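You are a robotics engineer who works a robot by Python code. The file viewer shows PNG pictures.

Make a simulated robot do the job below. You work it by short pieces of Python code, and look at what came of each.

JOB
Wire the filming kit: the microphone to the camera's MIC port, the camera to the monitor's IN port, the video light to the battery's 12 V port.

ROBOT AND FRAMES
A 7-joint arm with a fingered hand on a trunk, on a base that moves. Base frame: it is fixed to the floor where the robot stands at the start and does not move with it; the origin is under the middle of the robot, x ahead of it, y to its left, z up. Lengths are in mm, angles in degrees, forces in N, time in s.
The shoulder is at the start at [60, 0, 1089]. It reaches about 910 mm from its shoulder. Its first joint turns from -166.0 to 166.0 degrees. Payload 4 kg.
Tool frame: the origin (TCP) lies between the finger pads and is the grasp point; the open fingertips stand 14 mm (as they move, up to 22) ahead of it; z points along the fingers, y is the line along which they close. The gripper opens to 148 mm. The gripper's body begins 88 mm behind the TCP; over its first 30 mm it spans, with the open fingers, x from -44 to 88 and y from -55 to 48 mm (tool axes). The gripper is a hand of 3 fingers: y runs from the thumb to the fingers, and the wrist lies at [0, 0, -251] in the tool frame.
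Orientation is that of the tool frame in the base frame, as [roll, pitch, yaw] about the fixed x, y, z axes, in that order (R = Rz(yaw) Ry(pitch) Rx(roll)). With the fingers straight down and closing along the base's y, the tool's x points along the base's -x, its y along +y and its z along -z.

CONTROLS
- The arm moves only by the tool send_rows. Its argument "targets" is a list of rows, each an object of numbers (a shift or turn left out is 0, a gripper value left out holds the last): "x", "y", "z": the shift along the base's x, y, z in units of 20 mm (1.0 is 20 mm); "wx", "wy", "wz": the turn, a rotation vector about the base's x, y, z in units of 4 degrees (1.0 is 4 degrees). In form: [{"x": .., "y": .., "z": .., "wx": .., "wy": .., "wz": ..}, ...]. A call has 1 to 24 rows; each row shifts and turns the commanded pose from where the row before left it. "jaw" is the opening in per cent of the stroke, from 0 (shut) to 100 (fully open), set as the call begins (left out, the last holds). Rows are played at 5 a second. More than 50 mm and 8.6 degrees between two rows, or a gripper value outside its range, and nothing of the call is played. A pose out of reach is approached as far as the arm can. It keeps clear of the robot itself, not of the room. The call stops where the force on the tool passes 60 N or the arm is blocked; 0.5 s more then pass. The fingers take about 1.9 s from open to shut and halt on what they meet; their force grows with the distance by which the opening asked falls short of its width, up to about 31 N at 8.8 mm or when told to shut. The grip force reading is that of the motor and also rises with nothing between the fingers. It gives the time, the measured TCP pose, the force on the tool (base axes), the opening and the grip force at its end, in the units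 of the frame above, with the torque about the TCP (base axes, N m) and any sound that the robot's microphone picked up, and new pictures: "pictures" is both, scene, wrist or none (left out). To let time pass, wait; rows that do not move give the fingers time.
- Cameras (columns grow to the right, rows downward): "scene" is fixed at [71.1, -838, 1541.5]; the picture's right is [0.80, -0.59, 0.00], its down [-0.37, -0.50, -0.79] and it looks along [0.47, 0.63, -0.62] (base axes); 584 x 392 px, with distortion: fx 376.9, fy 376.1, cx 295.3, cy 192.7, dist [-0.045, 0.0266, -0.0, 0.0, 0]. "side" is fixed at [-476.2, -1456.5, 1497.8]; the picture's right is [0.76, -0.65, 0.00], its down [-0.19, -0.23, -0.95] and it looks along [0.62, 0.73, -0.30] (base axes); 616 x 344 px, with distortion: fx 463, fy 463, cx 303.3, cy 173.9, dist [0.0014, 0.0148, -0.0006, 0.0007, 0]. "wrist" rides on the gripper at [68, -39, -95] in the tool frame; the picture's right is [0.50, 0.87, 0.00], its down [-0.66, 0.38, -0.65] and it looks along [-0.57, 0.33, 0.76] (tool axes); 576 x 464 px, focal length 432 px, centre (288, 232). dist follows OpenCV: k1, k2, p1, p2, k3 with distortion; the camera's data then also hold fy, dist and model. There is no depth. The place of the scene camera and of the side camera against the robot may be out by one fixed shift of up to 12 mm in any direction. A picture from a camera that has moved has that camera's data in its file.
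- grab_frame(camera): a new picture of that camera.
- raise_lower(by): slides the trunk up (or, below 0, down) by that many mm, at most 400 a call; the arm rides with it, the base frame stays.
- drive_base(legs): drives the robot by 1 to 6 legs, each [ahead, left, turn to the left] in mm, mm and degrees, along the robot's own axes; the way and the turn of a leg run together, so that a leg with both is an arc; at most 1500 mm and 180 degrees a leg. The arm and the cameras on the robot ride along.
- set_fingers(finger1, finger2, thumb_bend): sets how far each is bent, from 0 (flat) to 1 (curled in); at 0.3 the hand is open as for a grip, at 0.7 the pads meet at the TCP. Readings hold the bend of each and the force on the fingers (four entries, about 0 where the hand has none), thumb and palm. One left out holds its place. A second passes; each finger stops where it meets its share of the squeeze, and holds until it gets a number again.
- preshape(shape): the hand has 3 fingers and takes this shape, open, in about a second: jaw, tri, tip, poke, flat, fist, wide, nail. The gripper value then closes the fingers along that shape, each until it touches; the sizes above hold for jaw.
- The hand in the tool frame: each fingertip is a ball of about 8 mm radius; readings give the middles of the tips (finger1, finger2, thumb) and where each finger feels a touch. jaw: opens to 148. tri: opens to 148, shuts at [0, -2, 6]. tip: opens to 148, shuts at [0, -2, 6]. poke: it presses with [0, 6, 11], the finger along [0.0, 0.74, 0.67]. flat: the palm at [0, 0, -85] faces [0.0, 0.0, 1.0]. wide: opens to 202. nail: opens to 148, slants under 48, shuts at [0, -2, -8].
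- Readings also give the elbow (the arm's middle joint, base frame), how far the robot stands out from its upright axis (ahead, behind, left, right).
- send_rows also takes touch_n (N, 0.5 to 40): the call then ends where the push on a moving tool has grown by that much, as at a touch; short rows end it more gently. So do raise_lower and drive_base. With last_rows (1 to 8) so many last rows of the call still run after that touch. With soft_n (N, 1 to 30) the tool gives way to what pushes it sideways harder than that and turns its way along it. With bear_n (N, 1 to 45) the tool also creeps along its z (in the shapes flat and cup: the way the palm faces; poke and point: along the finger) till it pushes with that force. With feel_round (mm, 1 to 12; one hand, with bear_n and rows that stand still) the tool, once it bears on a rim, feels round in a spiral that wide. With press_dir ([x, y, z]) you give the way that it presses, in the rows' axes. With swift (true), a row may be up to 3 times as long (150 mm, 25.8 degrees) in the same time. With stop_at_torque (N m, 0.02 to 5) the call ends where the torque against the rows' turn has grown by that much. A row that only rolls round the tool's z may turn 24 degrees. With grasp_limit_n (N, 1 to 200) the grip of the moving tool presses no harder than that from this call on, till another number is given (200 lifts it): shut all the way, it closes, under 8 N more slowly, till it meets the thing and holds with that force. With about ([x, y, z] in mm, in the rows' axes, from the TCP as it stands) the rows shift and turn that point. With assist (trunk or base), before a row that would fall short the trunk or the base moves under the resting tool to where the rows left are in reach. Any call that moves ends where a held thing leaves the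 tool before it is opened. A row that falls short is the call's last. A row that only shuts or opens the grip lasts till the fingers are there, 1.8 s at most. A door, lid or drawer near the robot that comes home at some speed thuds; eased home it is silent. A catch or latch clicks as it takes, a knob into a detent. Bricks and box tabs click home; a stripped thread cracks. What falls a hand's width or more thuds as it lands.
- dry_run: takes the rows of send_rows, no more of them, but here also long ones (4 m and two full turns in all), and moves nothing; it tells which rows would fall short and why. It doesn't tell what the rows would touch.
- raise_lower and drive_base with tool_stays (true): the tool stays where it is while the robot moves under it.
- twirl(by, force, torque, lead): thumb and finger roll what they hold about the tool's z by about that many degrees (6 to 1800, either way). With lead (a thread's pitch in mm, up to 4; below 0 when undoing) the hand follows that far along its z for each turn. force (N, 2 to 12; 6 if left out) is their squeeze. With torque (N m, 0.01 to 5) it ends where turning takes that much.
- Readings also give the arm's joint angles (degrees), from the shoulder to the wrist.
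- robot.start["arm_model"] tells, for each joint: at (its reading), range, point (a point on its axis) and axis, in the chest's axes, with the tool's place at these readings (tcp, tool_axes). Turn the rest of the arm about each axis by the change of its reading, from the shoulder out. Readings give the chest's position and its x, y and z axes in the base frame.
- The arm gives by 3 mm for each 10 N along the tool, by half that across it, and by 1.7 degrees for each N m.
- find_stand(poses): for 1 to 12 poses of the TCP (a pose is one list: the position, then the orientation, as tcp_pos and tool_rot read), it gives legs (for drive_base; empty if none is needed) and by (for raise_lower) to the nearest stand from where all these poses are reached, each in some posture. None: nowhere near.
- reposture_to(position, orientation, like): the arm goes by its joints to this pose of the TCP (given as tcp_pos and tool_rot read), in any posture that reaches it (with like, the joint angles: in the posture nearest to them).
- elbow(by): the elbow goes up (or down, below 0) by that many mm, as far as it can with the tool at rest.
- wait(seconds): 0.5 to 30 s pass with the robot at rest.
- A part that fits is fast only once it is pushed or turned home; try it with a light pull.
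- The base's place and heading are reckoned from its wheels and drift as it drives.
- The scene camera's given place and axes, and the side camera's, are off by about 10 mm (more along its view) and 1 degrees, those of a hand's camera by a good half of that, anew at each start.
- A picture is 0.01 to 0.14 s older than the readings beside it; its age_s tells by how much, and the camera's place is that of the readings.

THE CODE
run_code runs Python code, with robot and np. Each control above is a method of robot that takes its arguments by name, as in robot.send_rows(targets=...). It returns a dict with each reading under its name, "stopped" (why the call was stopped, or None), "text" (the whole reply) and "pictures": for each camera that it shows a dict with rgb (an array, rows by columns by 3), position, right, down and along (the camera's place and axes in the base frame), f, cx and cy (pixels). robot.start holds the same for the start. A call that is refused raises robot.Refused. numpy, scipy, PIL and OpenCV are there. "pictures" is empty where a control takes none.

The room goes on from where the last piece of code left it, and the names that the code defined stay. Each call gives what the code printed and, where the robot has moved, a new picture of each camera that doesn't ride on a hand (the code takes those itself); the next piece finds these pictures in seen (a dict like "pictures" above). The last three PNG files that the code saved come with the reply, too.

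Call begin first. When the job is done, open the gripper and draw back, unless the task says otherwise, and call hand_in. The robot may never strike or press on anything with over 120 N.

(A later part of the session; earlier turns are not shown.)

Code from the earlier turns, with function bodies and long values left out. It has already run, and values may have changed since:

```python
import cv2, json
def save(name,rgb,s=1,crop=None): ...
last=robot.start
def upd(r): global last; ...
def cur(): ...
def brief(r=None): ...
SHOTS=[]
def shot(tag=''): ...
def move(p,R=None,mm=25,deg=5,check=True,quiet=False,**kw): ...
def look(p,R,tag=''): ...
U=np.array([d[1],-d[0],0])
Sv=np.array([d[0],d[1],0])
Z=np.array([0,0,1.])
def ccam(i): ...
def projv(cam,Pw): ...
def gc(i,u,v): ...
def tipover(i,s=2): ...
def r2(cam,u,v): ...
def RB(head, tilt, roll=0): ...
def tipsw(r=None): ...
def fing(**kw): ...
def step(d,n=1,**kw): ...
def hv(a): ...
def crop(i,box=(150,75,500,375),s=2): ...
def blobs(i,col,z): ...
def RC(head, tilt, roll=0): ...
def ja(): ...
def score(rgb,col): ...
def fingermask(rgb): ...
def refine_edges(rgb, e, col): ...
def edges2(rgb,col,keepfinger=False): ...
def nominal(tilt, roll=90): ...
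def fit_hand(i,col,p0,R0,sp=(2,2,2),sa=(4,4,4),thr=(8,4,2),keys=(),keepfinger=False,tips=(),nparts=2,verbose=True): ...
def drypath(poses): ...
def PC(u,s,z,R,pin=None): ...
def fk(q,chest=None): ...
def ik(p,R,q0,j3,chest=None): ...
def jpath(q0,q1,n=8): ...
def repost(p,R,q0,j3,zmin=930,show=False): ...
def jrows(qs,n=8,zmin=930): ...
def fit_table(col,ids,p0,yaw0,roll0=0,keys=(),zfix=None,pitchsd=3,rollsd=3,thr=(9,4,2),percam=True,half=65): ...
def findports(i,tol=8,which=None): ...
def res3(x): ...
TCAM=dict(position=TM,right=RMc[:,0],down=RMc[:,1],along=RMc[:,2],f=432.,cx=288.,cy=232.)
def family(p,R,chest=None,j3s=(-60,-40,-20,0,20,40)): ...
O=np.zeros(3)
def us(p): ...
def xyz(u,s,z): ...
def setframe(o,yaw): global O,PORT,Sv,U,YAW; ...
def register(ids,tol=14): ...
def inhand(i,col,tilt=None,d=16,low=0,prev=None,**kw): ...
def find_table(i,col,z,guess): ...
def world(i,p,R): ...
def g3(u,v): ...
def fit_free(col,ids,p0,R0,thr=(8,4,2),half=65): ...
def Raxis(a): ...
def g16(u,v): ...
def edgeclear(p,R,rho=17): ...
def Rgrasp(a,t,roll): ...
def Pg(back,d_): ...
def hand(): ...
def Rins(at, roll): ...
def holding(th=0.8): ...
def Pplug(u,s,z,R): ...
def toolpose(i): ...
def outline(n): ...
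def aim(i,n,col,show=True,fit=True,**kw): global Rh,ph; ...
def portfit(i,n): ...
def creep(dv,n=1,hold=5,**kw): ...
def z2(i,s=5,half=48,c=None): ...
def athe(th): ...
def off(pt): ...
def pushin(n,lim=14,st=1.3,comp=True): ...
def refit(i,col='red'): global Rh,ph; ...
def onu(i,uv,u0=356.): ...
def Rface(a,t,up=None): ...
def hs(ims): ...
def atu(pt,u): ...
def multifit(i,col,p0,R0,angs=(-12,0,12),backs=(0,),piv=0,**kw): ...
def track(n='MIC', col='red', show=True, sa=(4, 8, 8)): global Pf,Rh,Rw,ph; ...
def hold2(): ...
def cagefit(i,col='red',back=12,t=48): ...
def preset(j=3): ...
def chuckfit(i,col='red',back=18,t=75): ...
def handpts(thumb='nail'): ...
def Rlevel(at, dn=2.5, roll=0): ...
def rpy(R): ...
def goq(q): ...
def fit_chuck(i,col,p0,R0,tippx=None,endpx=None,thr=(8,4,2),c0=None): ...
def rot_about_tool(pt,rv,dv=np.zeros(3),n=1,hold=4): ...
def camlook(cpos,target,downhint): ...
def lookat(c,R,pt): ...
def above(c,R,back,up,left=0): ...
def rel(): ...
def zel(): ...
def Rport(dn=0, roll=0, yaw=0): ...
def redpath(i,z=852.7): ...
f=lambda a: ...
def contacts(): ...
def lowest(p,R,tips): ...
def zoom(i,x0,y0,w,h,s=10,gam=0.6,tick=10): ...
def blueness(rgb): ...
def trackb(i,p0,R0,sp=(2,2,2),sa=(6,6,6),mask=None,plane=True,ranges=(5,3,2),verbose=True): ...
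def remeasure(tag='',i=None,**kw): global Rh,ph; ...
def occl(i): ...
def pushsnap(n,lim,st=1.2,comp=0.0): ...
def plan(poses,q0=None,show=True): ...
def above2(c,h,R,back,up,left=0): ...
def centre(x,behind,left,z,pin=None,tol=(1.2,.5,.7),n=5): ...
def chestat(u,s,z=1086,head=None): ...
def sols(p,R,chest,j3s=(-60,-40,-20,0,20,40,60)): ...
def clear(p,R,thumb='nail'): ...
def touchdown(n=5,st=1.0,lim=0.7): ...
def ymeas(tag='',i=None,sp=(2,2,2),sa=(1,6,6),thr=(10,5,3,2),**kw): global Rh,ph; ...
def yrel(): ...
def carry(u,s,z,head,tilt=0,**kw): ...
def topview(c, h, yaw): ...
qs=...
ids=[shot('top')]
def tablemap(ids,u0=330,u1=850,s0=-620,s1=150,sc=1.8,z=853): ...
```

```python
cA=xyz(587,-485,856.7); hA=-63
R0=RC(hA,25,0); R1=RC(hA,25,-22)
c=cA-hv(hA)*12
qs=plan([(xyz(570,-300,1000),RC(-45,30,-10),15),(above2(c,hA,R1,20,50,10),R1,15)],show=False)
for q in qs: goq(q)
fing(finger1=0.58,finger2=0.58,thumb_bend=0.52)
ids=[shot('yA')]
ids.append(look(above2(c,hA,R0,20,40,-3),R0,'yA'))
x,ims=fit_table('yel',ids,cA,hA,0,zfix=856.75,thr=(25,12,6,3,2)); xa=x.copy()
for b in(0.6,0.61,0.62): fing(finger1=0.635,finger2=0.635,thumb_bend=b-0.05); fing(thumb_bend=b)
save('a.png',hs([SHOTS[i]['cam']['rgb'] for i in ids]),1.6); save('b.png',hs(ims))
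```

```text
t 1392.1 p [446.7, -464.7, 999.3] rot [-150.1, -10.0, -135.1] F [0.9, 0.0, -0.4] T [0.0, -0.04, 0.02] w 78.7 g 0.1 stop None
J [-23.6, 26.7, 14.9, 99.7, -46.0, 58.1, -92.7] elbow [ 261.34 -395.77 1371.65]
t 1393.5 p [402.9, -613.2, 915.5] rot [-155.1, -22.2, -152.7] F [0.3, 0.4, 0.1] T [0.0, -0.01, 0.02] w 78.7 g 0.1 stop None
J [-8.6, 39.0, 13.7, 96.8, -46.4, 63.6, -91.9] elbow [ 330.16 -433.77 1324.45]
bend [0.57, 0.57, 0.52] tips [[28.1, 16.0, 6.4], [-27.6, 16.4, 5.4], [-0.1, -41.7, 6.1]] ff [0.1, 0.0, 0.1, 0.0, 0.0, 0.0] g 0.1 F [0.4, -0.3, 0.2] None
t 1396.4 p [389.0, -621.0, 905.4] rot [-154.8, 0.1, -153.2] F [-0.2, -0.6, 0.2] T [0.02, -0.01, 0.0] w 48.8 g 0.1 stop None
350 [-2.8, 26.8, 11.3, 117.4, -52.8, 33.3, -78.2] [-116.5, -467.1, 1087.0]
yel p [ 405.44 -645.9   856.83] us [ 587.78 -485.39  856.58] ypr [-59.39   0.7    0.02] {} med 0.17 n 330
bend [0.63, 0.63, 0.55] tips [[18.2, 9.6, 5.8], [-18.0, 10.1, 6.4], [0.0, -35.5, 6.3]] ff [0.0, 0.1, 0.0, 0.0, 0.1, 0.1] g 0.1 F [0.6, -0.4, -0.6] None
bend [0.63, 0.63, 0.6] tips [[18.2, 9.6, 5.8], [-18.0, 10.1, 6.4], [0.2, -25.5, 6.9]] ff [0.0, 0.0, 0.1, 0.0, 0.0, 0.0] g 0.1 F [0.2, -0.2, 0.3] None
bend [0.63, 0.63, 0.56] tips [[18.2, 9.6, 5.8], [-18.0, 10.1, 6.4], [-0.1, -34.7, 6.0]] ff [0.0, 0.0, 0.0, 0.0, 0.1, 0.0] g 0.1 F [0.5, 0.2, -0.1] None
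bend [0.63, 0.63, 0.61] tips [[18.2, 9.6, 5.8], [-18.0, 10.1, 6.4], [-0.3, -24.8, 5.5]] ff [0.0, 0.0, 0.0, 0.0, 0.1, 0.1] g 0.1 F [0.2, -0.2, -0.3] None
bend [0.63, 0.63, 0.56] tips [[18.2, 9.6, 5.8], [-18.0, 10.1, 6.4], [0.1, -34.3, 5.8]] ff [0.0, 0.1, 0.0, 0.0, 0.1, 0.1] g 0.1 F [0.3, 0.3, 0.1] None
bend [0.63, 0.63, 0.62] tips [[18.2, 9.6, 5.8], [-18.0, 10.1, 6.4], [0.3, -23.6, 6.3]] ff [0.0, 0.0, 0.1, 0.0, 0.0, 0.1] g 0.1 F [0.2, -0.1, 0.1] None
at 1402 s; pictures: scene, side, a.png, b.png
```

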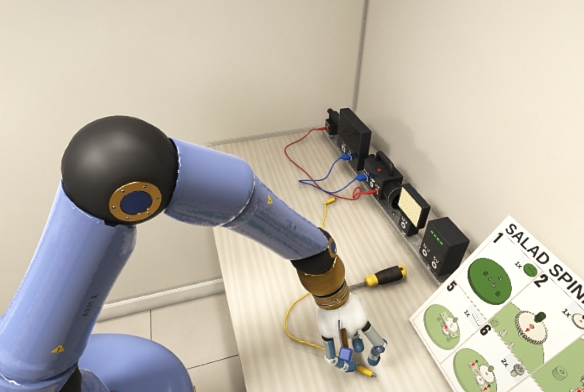

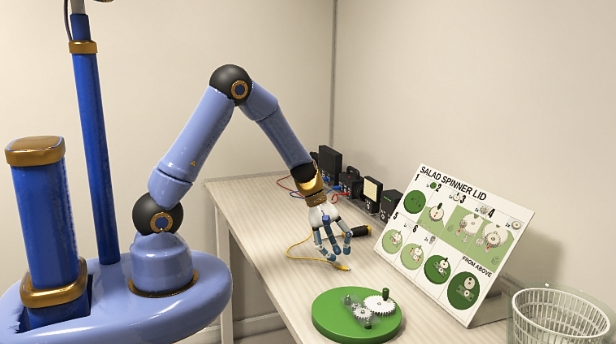

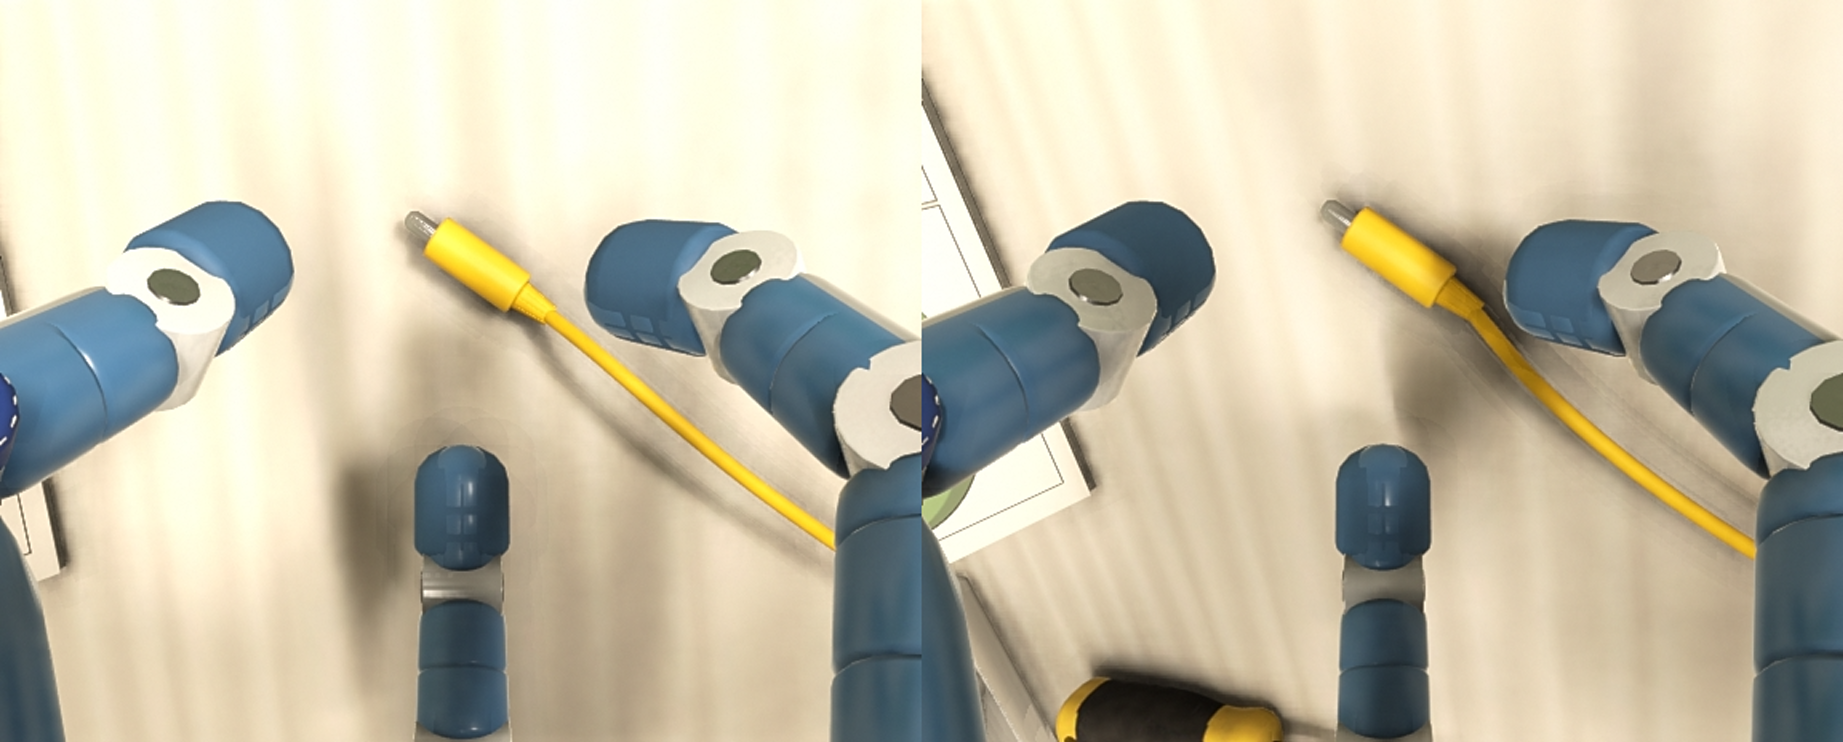

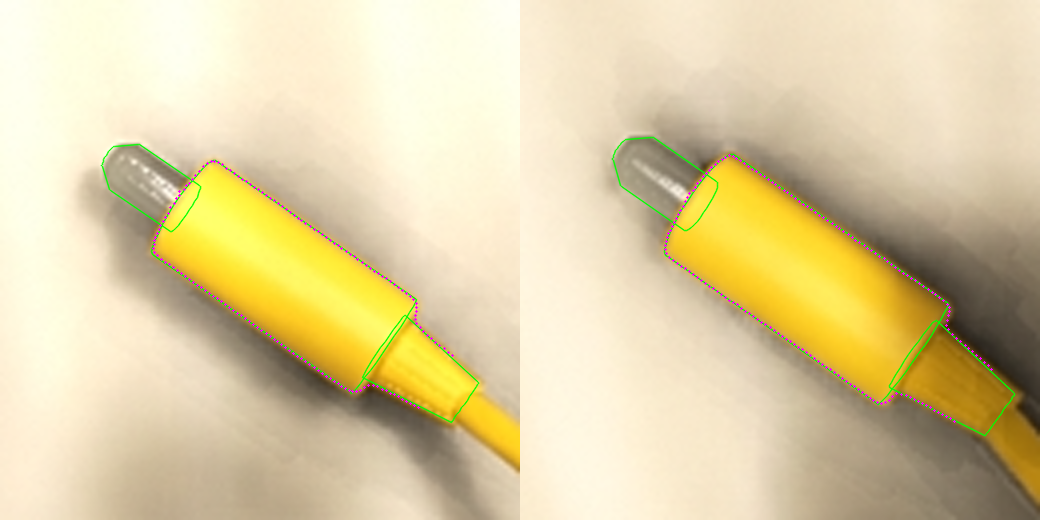

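```python
hd=xa[3]; R=RC(hd,9,0); TH_=np.array([0,-23.6,6.0])
tgt=xa[:3]+hv(hd)*5.5; tgt[2]=873
move(tgt+Z*20-R@TH_,R,mm=12)
move(tgt-R@TH_,R,mm=6,touch_n=2); upd(robot.wait(seconds=0.6))
centre(xa,-5.5,0,871.5,pin=TH_,tol=(.9,.7,1.2),n=4); hand()
i=shot('thumb over pin'); x,ims=fit_table('yel',[i],xa[:3],xa[3],0,zfix=856.75,pitchsd=1,thr=(8,4,2))
p,R_=cur(); print('thumb',us(p+R_@TH_), 'behind',(x[:3]-(p+R_@TH_))@hv(x[3]),'left',((p+R_@TH_)-x[:3])@hv(x[3]+90),'tips z',[(p+R_@t)[2].round(1) for t in last['fingertips']])
save('a.png',hs([SHOTS[i]['cam']['rgb']]+ims),1.6)
```

```text
t 1403.6 p [395.6, -631.3, 895.9] rot [-171.4, 0.1, -149.3] F [-1.4, -0.9, -0.2] T [-0.07, 0.0, 0.0] w 22.8 g 0.0 stop None
t 1404.9 p [396.0, -629.8, 874.6] rot [-170.9, 0.2, -149.4] F [0.4, 0.2, -0.2] T [0.01, -0.03, 0.03] w 22.8 g 0.1 stop None
  err fwd,left,up [-0.15 -0.39 -0.61]
tips [[18.2, 9.6, 5.8], [-18.0, 10.1, 6.4], [0.3, -23.6, 6.3]] ff [0.1, 0.0, 0.0, 0.1, 0.1, 0.0] touch None
yel p [ 404.76 -646.77  857.58] us [ 587.41 -486.42  857.33] ypr [-58.32   1.85   2.27] {} med 0.37 n 197
thumb [ 592.29 -488.83  871.86] behind -5.2800018562608155 left 1.3145125066650925 tips z [np.float64(867.0), np.float64(866.4), np.float64(871.8)]
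at 1406 s; pictures: scene, side, a.png
```

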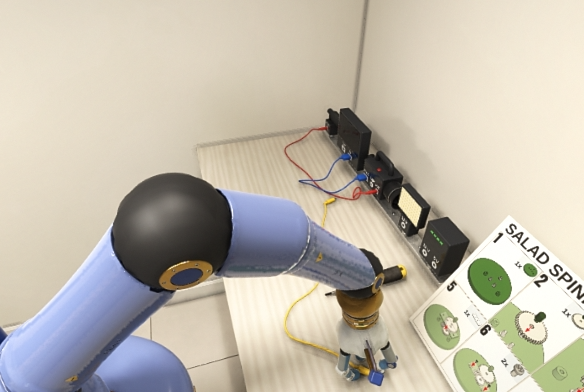

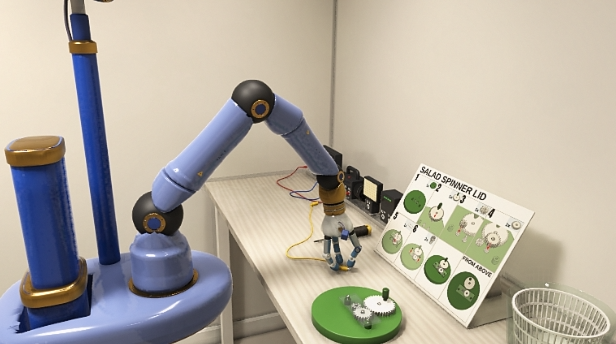

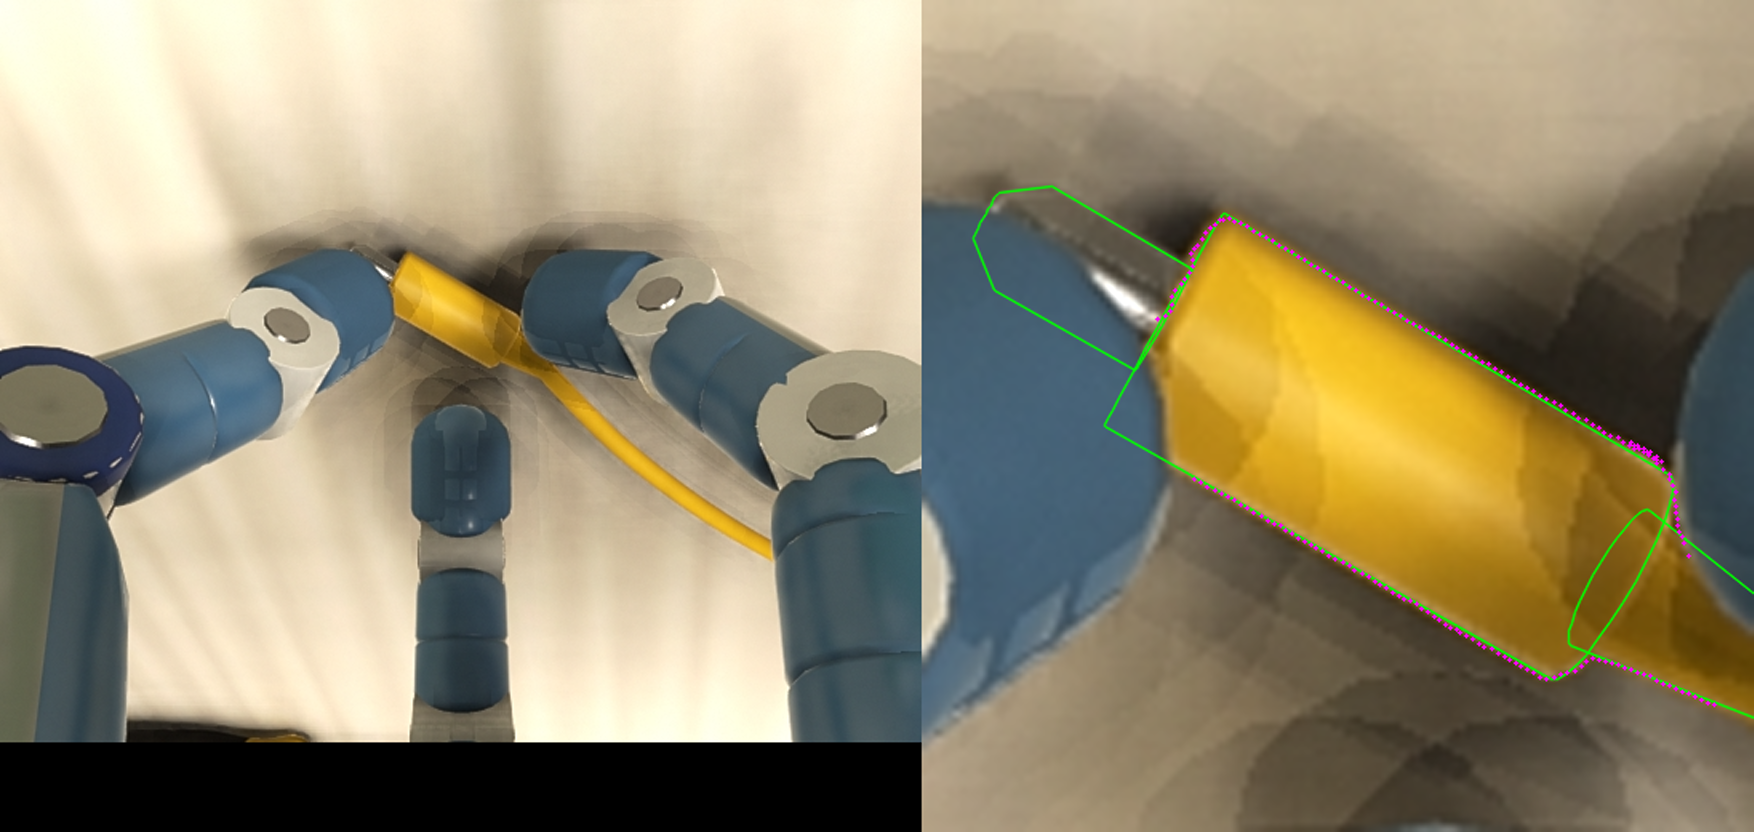

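```python
import inspect
i=shot('resume'); 
brief(); ja(); hand(); print(xa, hd)
sc=robot.grab_frame(camera='scene')['pictures']['scene']['rgb']
from PIL import Image
Image.fromarray(cv2.resize(SHOTS[i]['cam']['rgb'],None,fx=2,fy=2,interpolation=cv2.INTER_CUBIC)).save('w.png')
Image.fromarray(cv2.resize(sc,None,fx=2,fy=2,interpolation=cv2.INTER_CUBIC)).save('s.png')
```

```text
t 1405.5 p [396.3, -629.7, 874.3] rot [-170.9, 0.2, -149.4] F [-0.4, -0.1, 0.0] T [0.01, 0.0, 0.0] w 22.8 g 0.0 stop None
J [14.5, 35.4, 23.5, 107.2, -33.4, 37.7, -108.1] elbow [ 314.58 -519.04 1343.95]
tips [[18.2, 9.6, 5.8], [-18.0, 10.1, 6.4], [0.3, -23.6, 6.3]] ff [0.1, 0.0, 0.0, 0.1, 0.1, 0.0] touch None
[ 405.44 -645.9   856.83  -59.39    0.7     0.02    0.27    0.33    0.22
   -0.27   -0.33   -0.03] -59.385961603363285
at 1406 s; pictures: w.png, s.png
```

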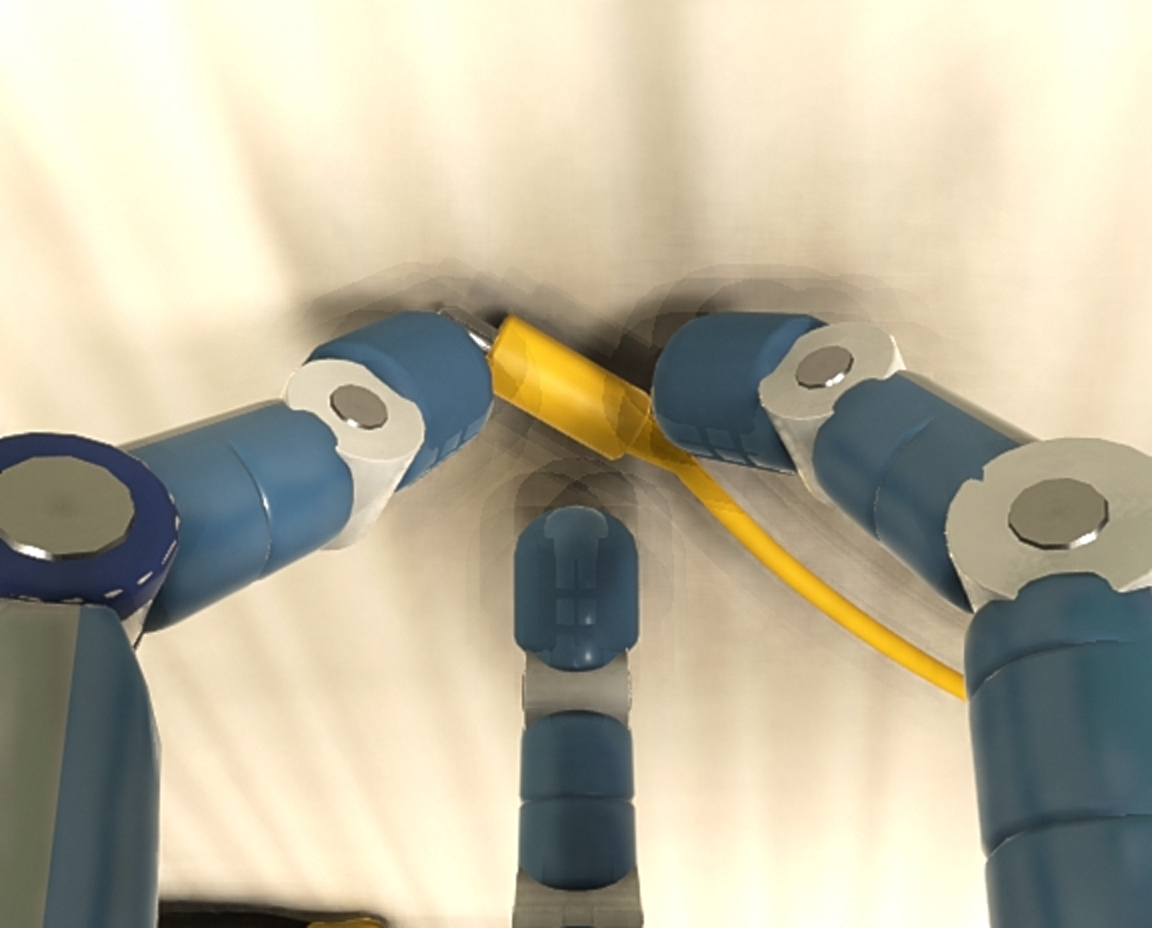

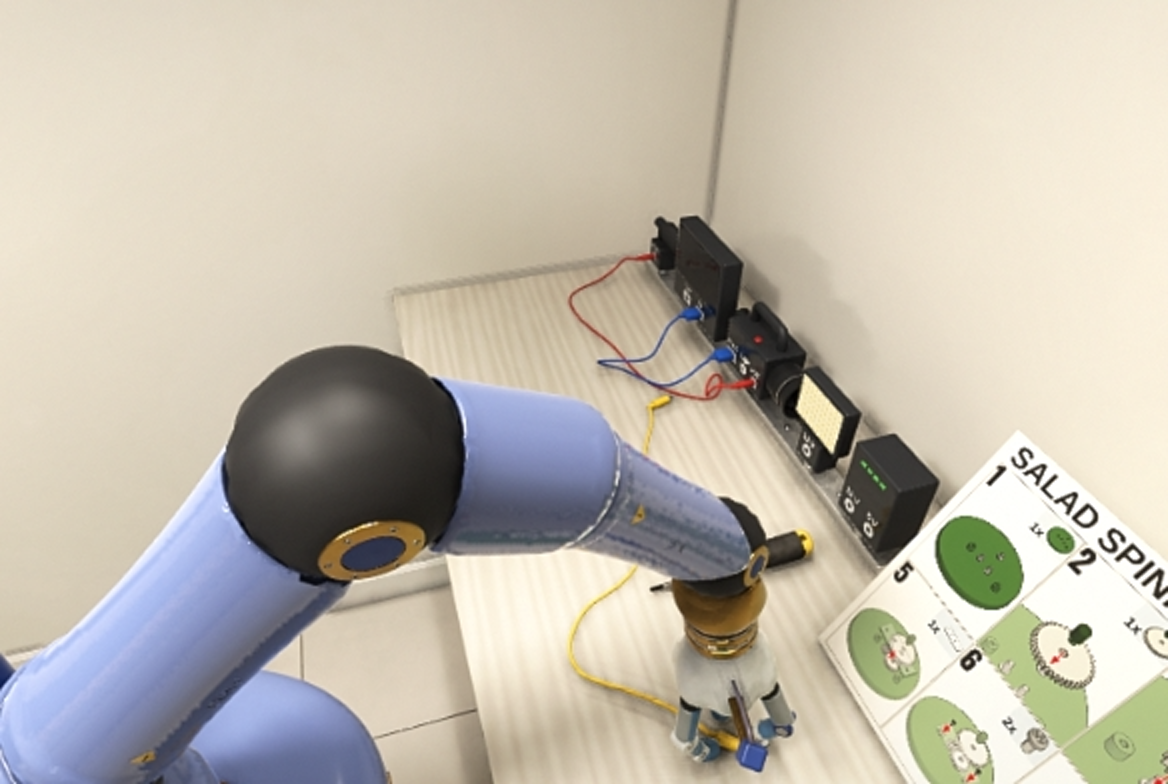

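```python
ims=[]
for k in range(4):
    r=creep(-Z*1.3,1,3)
    p,R_=cur(); print('  tips z',[(p+R_@t)[2].round(1) for t in last['fingertips']])
    i=shot('tip%d'%k); ims.append(zoom(i,190,130,200,170,s=3,gam=.8,tick=50))
    if r['mean force'][2]>2.5: break
save('a.png',np.vstack([hs(ims[:2]),hs(ims[2:4])]) if len(ims)==4 else hs(ims))
```

```text
F(u,s,z) [ 0.03  0.09 -0.28] ff [0.1, 0.0, 0.0, 0.0, 0.0, 0.0]  
  tips z [np.float64(866.2), np.float64(865.6), np.float64(871.0)]
F(u,s,z) [0.06 0.17 0.23] ff [0.0, 0.1, 0.1, 0.0, 0.0, 0.0]  
  tips z [np.float64(864.7), np.float64(864.1), np.float64(869.5)]
F(u,s,z) [ 0.06 -0.09 -0.28] ff [0.0, 0.1, 0.1, 0.0, 0.2, 0.0]  
  tips z [np.float64(863.8), np.float64(863.2), np.float64(868.6)]
F(u,s,z) [ 0.3  -0.39  1.3 ] ff [0.1, 0.1, 0.0, 0.0, 1.0, 0.0]  
  tips z [np.float64(863.8), np.float64(863.2), np.float64(868.7)]
at 1409 s; pictures: scene, side, a.png
```

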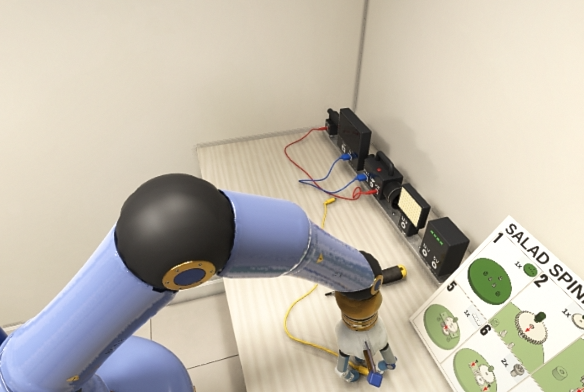

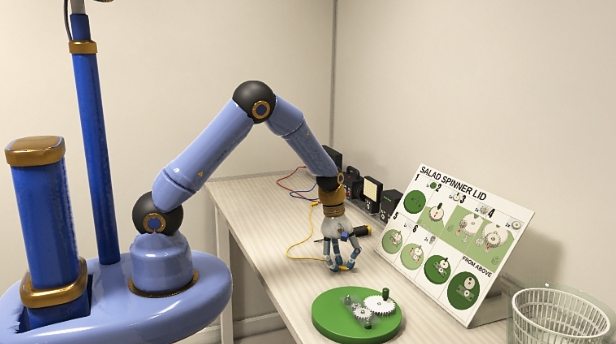

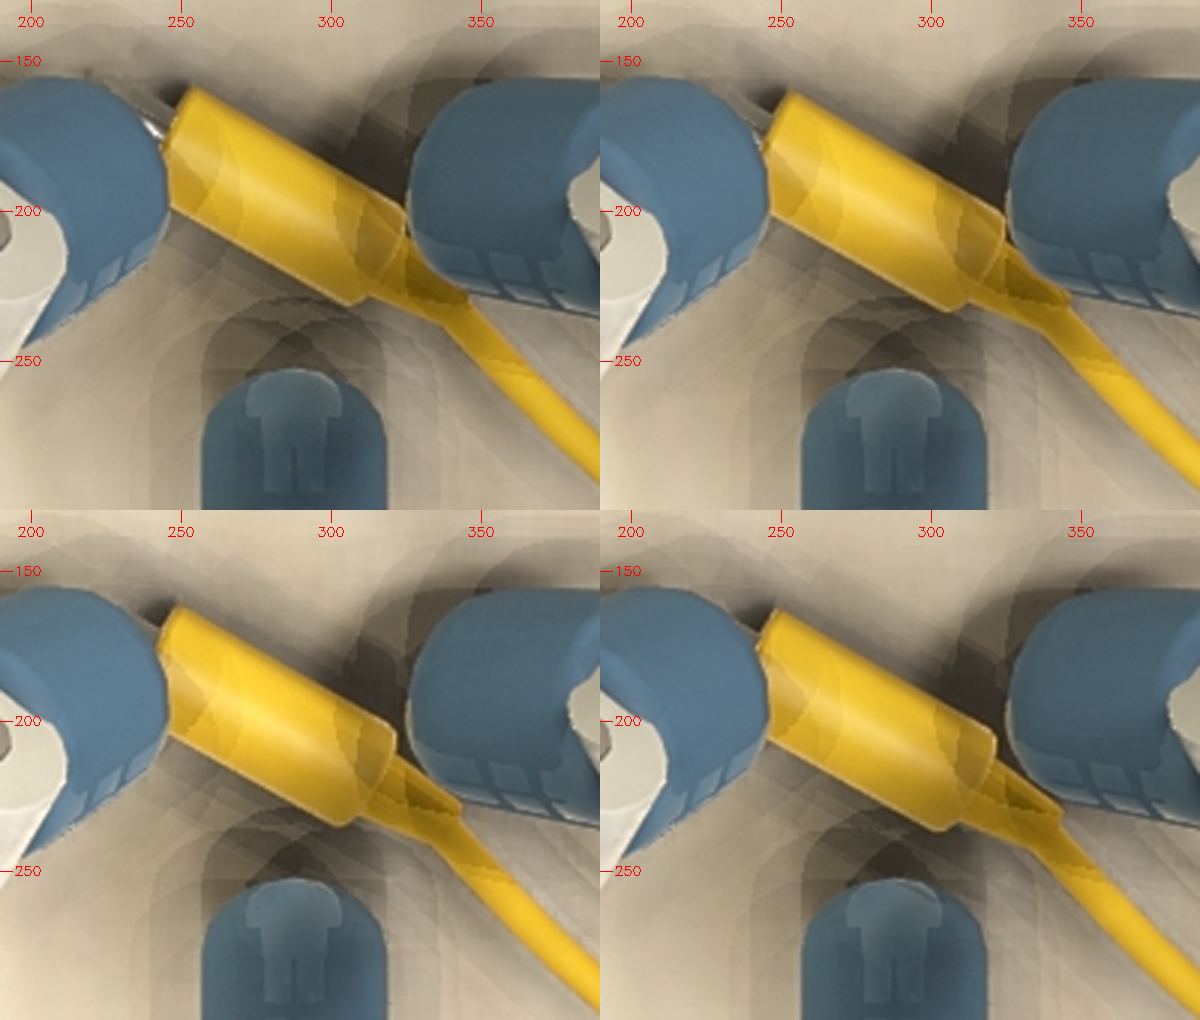

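```python
p,R=cur()
ph=R.T@(xa[:3]-p); a_=R.T@hv(xa[3]); Rh=Raxis(a_)
_,im0=ymeas(i=len(SHOTS)-1,sp=(2,2,1),sa=(1,6,6)); print(last.get('touch'))
ims=[im0]
for k in range(2):
    r=creep(-Z*1.2,1,3)
    p,R_=cur(); print('  tips z',[(p+R_@t)[2].round(1) for t in last['fingertips']],last['fingertips'],last.get('touch'))
    i,im=ymeas('tip',sp=(2,2,1),sa=(1,6,6)); ims.append(im)
    if r['mean force'][2]>3.5: break
save('a.png',hs(ims))
```

```text
yel d [-0.11  0.67 -1.52] rot(roll,pitch,yaw) [-0.11 -7.68 -5.28] [] sd [0.17 0.32 0.52 1.   1.78 1.15] n 185 med 0.13
  t 16.9 ax -5.2 | pinch 28.2 behind, plug is -1.3 to thumb side, x off 4.3 | world head -54.0 pitch down 7.7 front [ 587.25 -485.82  858.1 ]
[None, None, [0.5, -18.4, 12.4]]
F(u,s,z) [ 0.26 -0.59  2.6 ] ff [0.1, 0.0, 0.1, 0.1, 4.8, 0.0]  
  tips z [np.float64(863.8), np.float64(863.2), np.float64(867.8)] [[18.2, 9.6, 5.8], [-18.0, 10.1, 6.4], [0.7, -22.1, 7.0]] [None, None, [0.0, -20.8, 13.4]]
yel d [-0.45  0.19 -0.12] rot(roll,pitch,yaw) [-0.05 -0.96 -0.32] [] sd [0.12 0.32 0.52 1.   1.85 1.2 ] n 173 med 0.12
  t 17.9 ax -5.5 | pinch 27.8 behind, plug is -0.7 to thumb side, x off 4.7 | world head -53.8 pitch down 8.5 front [ 587.01 -485.79  858.3 ]
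F(u,s,z) [ 0.32 -0.42  1.56] ff [0.0, 0.3, 0.0, 0.0, 0.1, 0.0]  
  tips z [np.float64(860.3), np.float64(859.7), np.float64(865.6)] [[18.2, 9.6, 5.8], [-18.0, 10.1, 6.4], [0.3, -19.7, 5.2]] None
yel d [-5.41 -0.14 -2.29] rot(roll,pitch,yaw) [-0.11  3.71 -0.83] [] sd [0.11 0.33 0.52 1.   1.46 0.98] n 191 med 0.19
  t 14.1 ax -6.4 | pinch 22.4 behind, plug is 0.1 to thumb side, x off 4.8 | world head -52.9 pitch down 4.9 front [ 582.19 -484.07  857.85]
at 1412 s; pictures: scene, side
```

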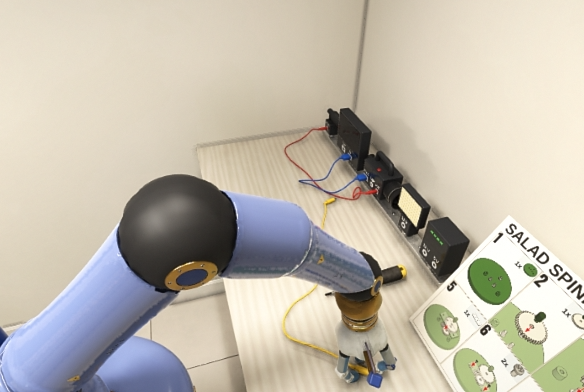

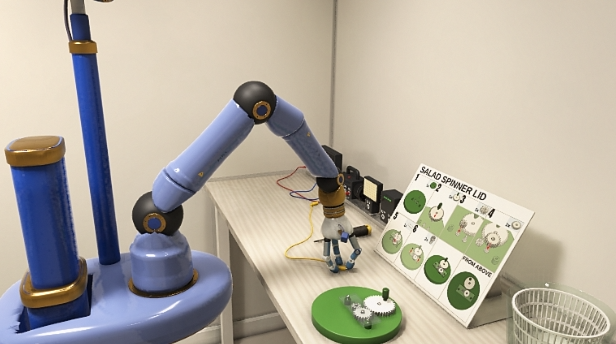

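```python
i=shot('after'); hand(); save('b.png',zoom(i,170,120,240,200,s=5,gam=.8,tick=20)); save('c.png',hs(ims))
```

```text
tips [[18.2, 9.6, 5.8], [-18.0, 10.1, 6.4], [0.3, -19.7, 5.2]] ff [0.0, 0.3, 0.0, 0.0, 0.1, 0.0] touch None
at 1412 s; pictures: b.png
```

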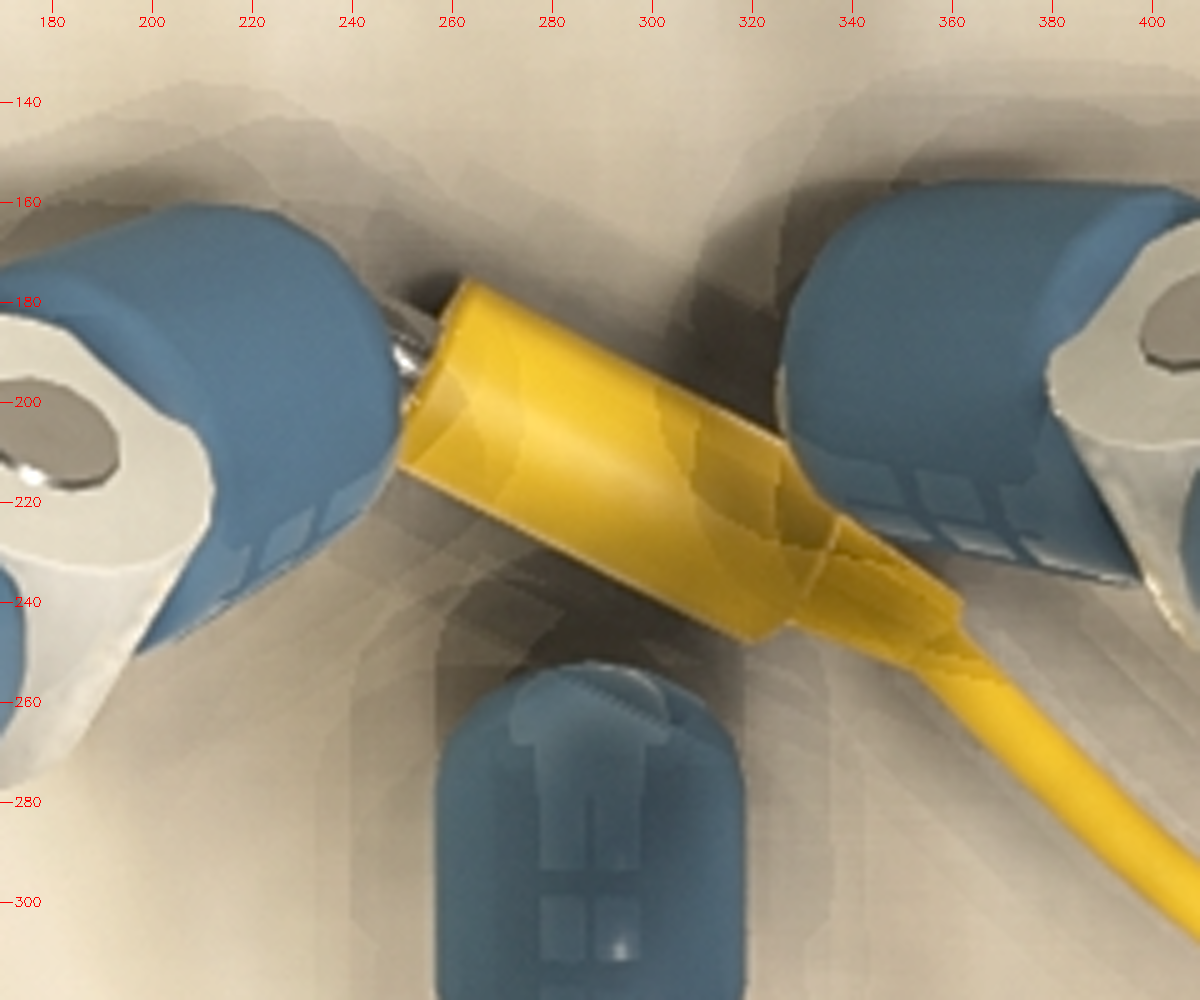

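```python
ims=[zoom(i,190,130,200,170,s=3,gam=.8,tick=50)]
for k in range(3):
    r=rot_about_tool([0,10,6],hv(hd+90)*1.5,dv=Z*(0.5 if k==0 else 0))
    p,R_=cur(); print('  tips z',[(p+R_@t)[2].round(1) for t in last['fingertips']],last['fingertips'],last.get('touch'))
    i,im=ymeas('tip',sp=(2,2,1),sa=(1,8,2)); ims.append(zoom(i,190,130,200,170,s=3,gam=.8,tick=50))
    if last['finger forces'][4]>1.0: break
while len(ims)<4: ims.append(ims[0]*0)
save('a.png',np.vstack([hs(ims[:2]),hs(ims[2:4])]))
```

```text
F(u,s,z) [ 0.51 -0.08  0.26] ff [0.0, 0.1, 0.0, 0.0, 0.0, 0.0] 
  tips z [np.float64(860.3), np.float64(859.6), np.float64(865.4)] [[18.2, 9.6, 5.8], [-17.4, 11.9, 6.3], [-0.1, -24.5, 5.3]] None
yel d [-1.87  0.23 -0.8 ] rot(roll,pitch,yaw) [-0.05  1.72  0.06] [] sd [0.1  0.3  0.47 1.   1.21 0.83] n 207 med 0.21
  t 12.4 ax -6.3 | pinch 21.4 behind, plug is 0.4 to thumb side, x off 4.8 | world head -53.2 pitch down 4.7 front [ 580.24 -483.68  858.29]
F(u,s,z) [-0.11  0.39  0.32] ff [0.0, 0.1, 0.0, 0.0, 0.0, 0.0] 
  tips z [np.float64(860.9), np.float64(860.3), np.float64(864.3)] [[18.2, 9.6, 5.8], [-17.4, 11.9, 6.3], [0.4, -23.2, 6.1]] None
yel d [-2.47  0.51 -0.58] rot(roll,pitch,yaw) [-0.05  1.66 -3.07] [] sd [0.13 0.25 0.38 1.   1.57 1.13] n 191 med 0.25
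  t 10.7 ax -9.4 | pinch 18.7 behind, plug is 0.4 to thumb side, x off 6.3 | world head -50.0 pitch down 4.4 front [ 578.12 -479.97  859.24]
F(u,s,z) [ 0.08 -0.17  0.05] ff [0.1, 0.1, 0.0, 0.0, 0.1, 0.1] 
  tips z [np.float64(861.1), np.float64(860.3), np.float64(863.4)] [[18.2, 9.6, 5.8], [-17.4, 11.9, 6.3], [0.4, -23.2, 6.1]] None
yel d [ 0.19  0.05 -0.61] rot(roll,pitch,yaw) [-0.04  0.17 -1.65] [] sd [0.12 0.31 0.47 1.   1.37 0.99] n 192 med 0.28
  t 10.6 ax -11.0 | pinch 18.7 behind, plug is 1.0 to thumb side, x off 6.9 | world head -48.3 pitch down 5.8 front [ 577.92 -479.77  859.39]
at 1416 s; pictures: scene, side, a.png
```

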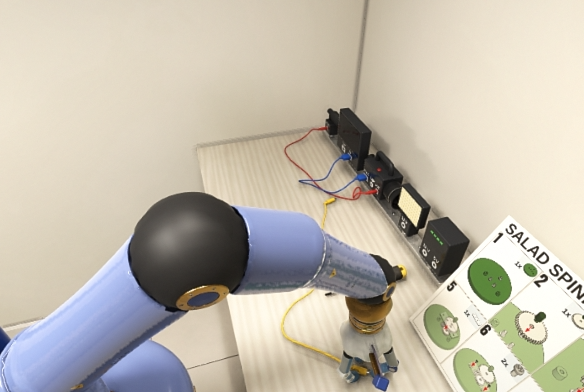

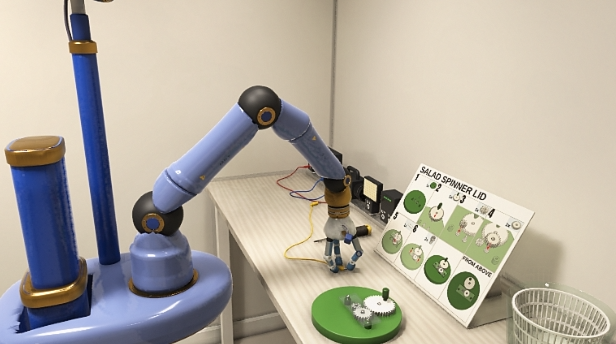

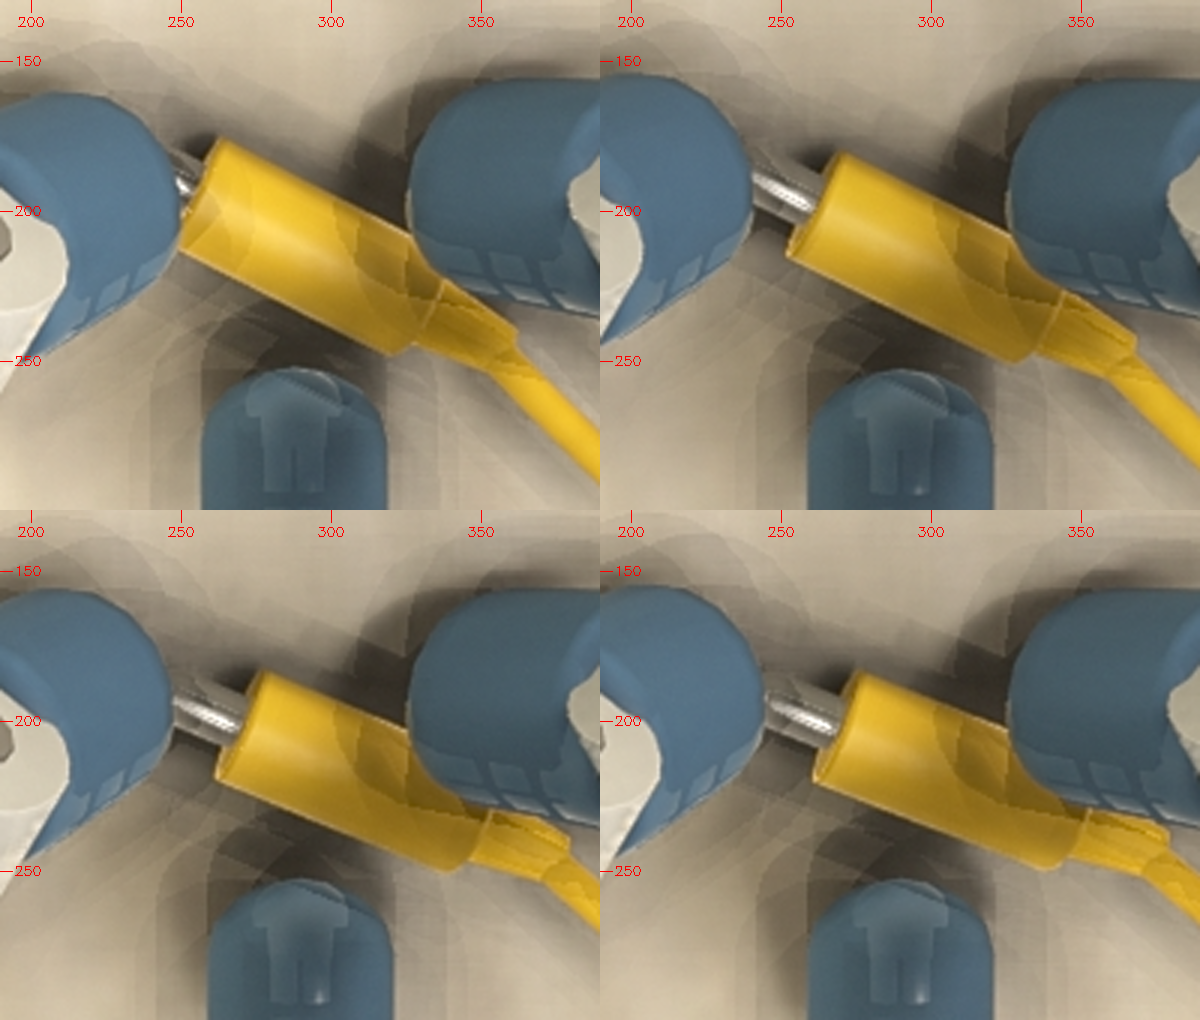

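```python
step(Z*12,2)
import linecache
ks=[k for k in linecache.cache.keys() if not k.startswith('/')]
print(len(ks),ks[:3],ks[-3:], carry.__code__.co_filename)
```

```text
t 1416.7 p [396.0, -628.4, 879.5] rot [-175.3, -0.1, -149.3] F [0.1, 0.1, 0.3] T [0.03, 0.01, 0.0] w 23.6 g 0.1 stop None
265 ['code0', 'code1', 'code2'] ['code262', 'code263', 'code264'] code250
at 1417 s; pictures: scene, side
```

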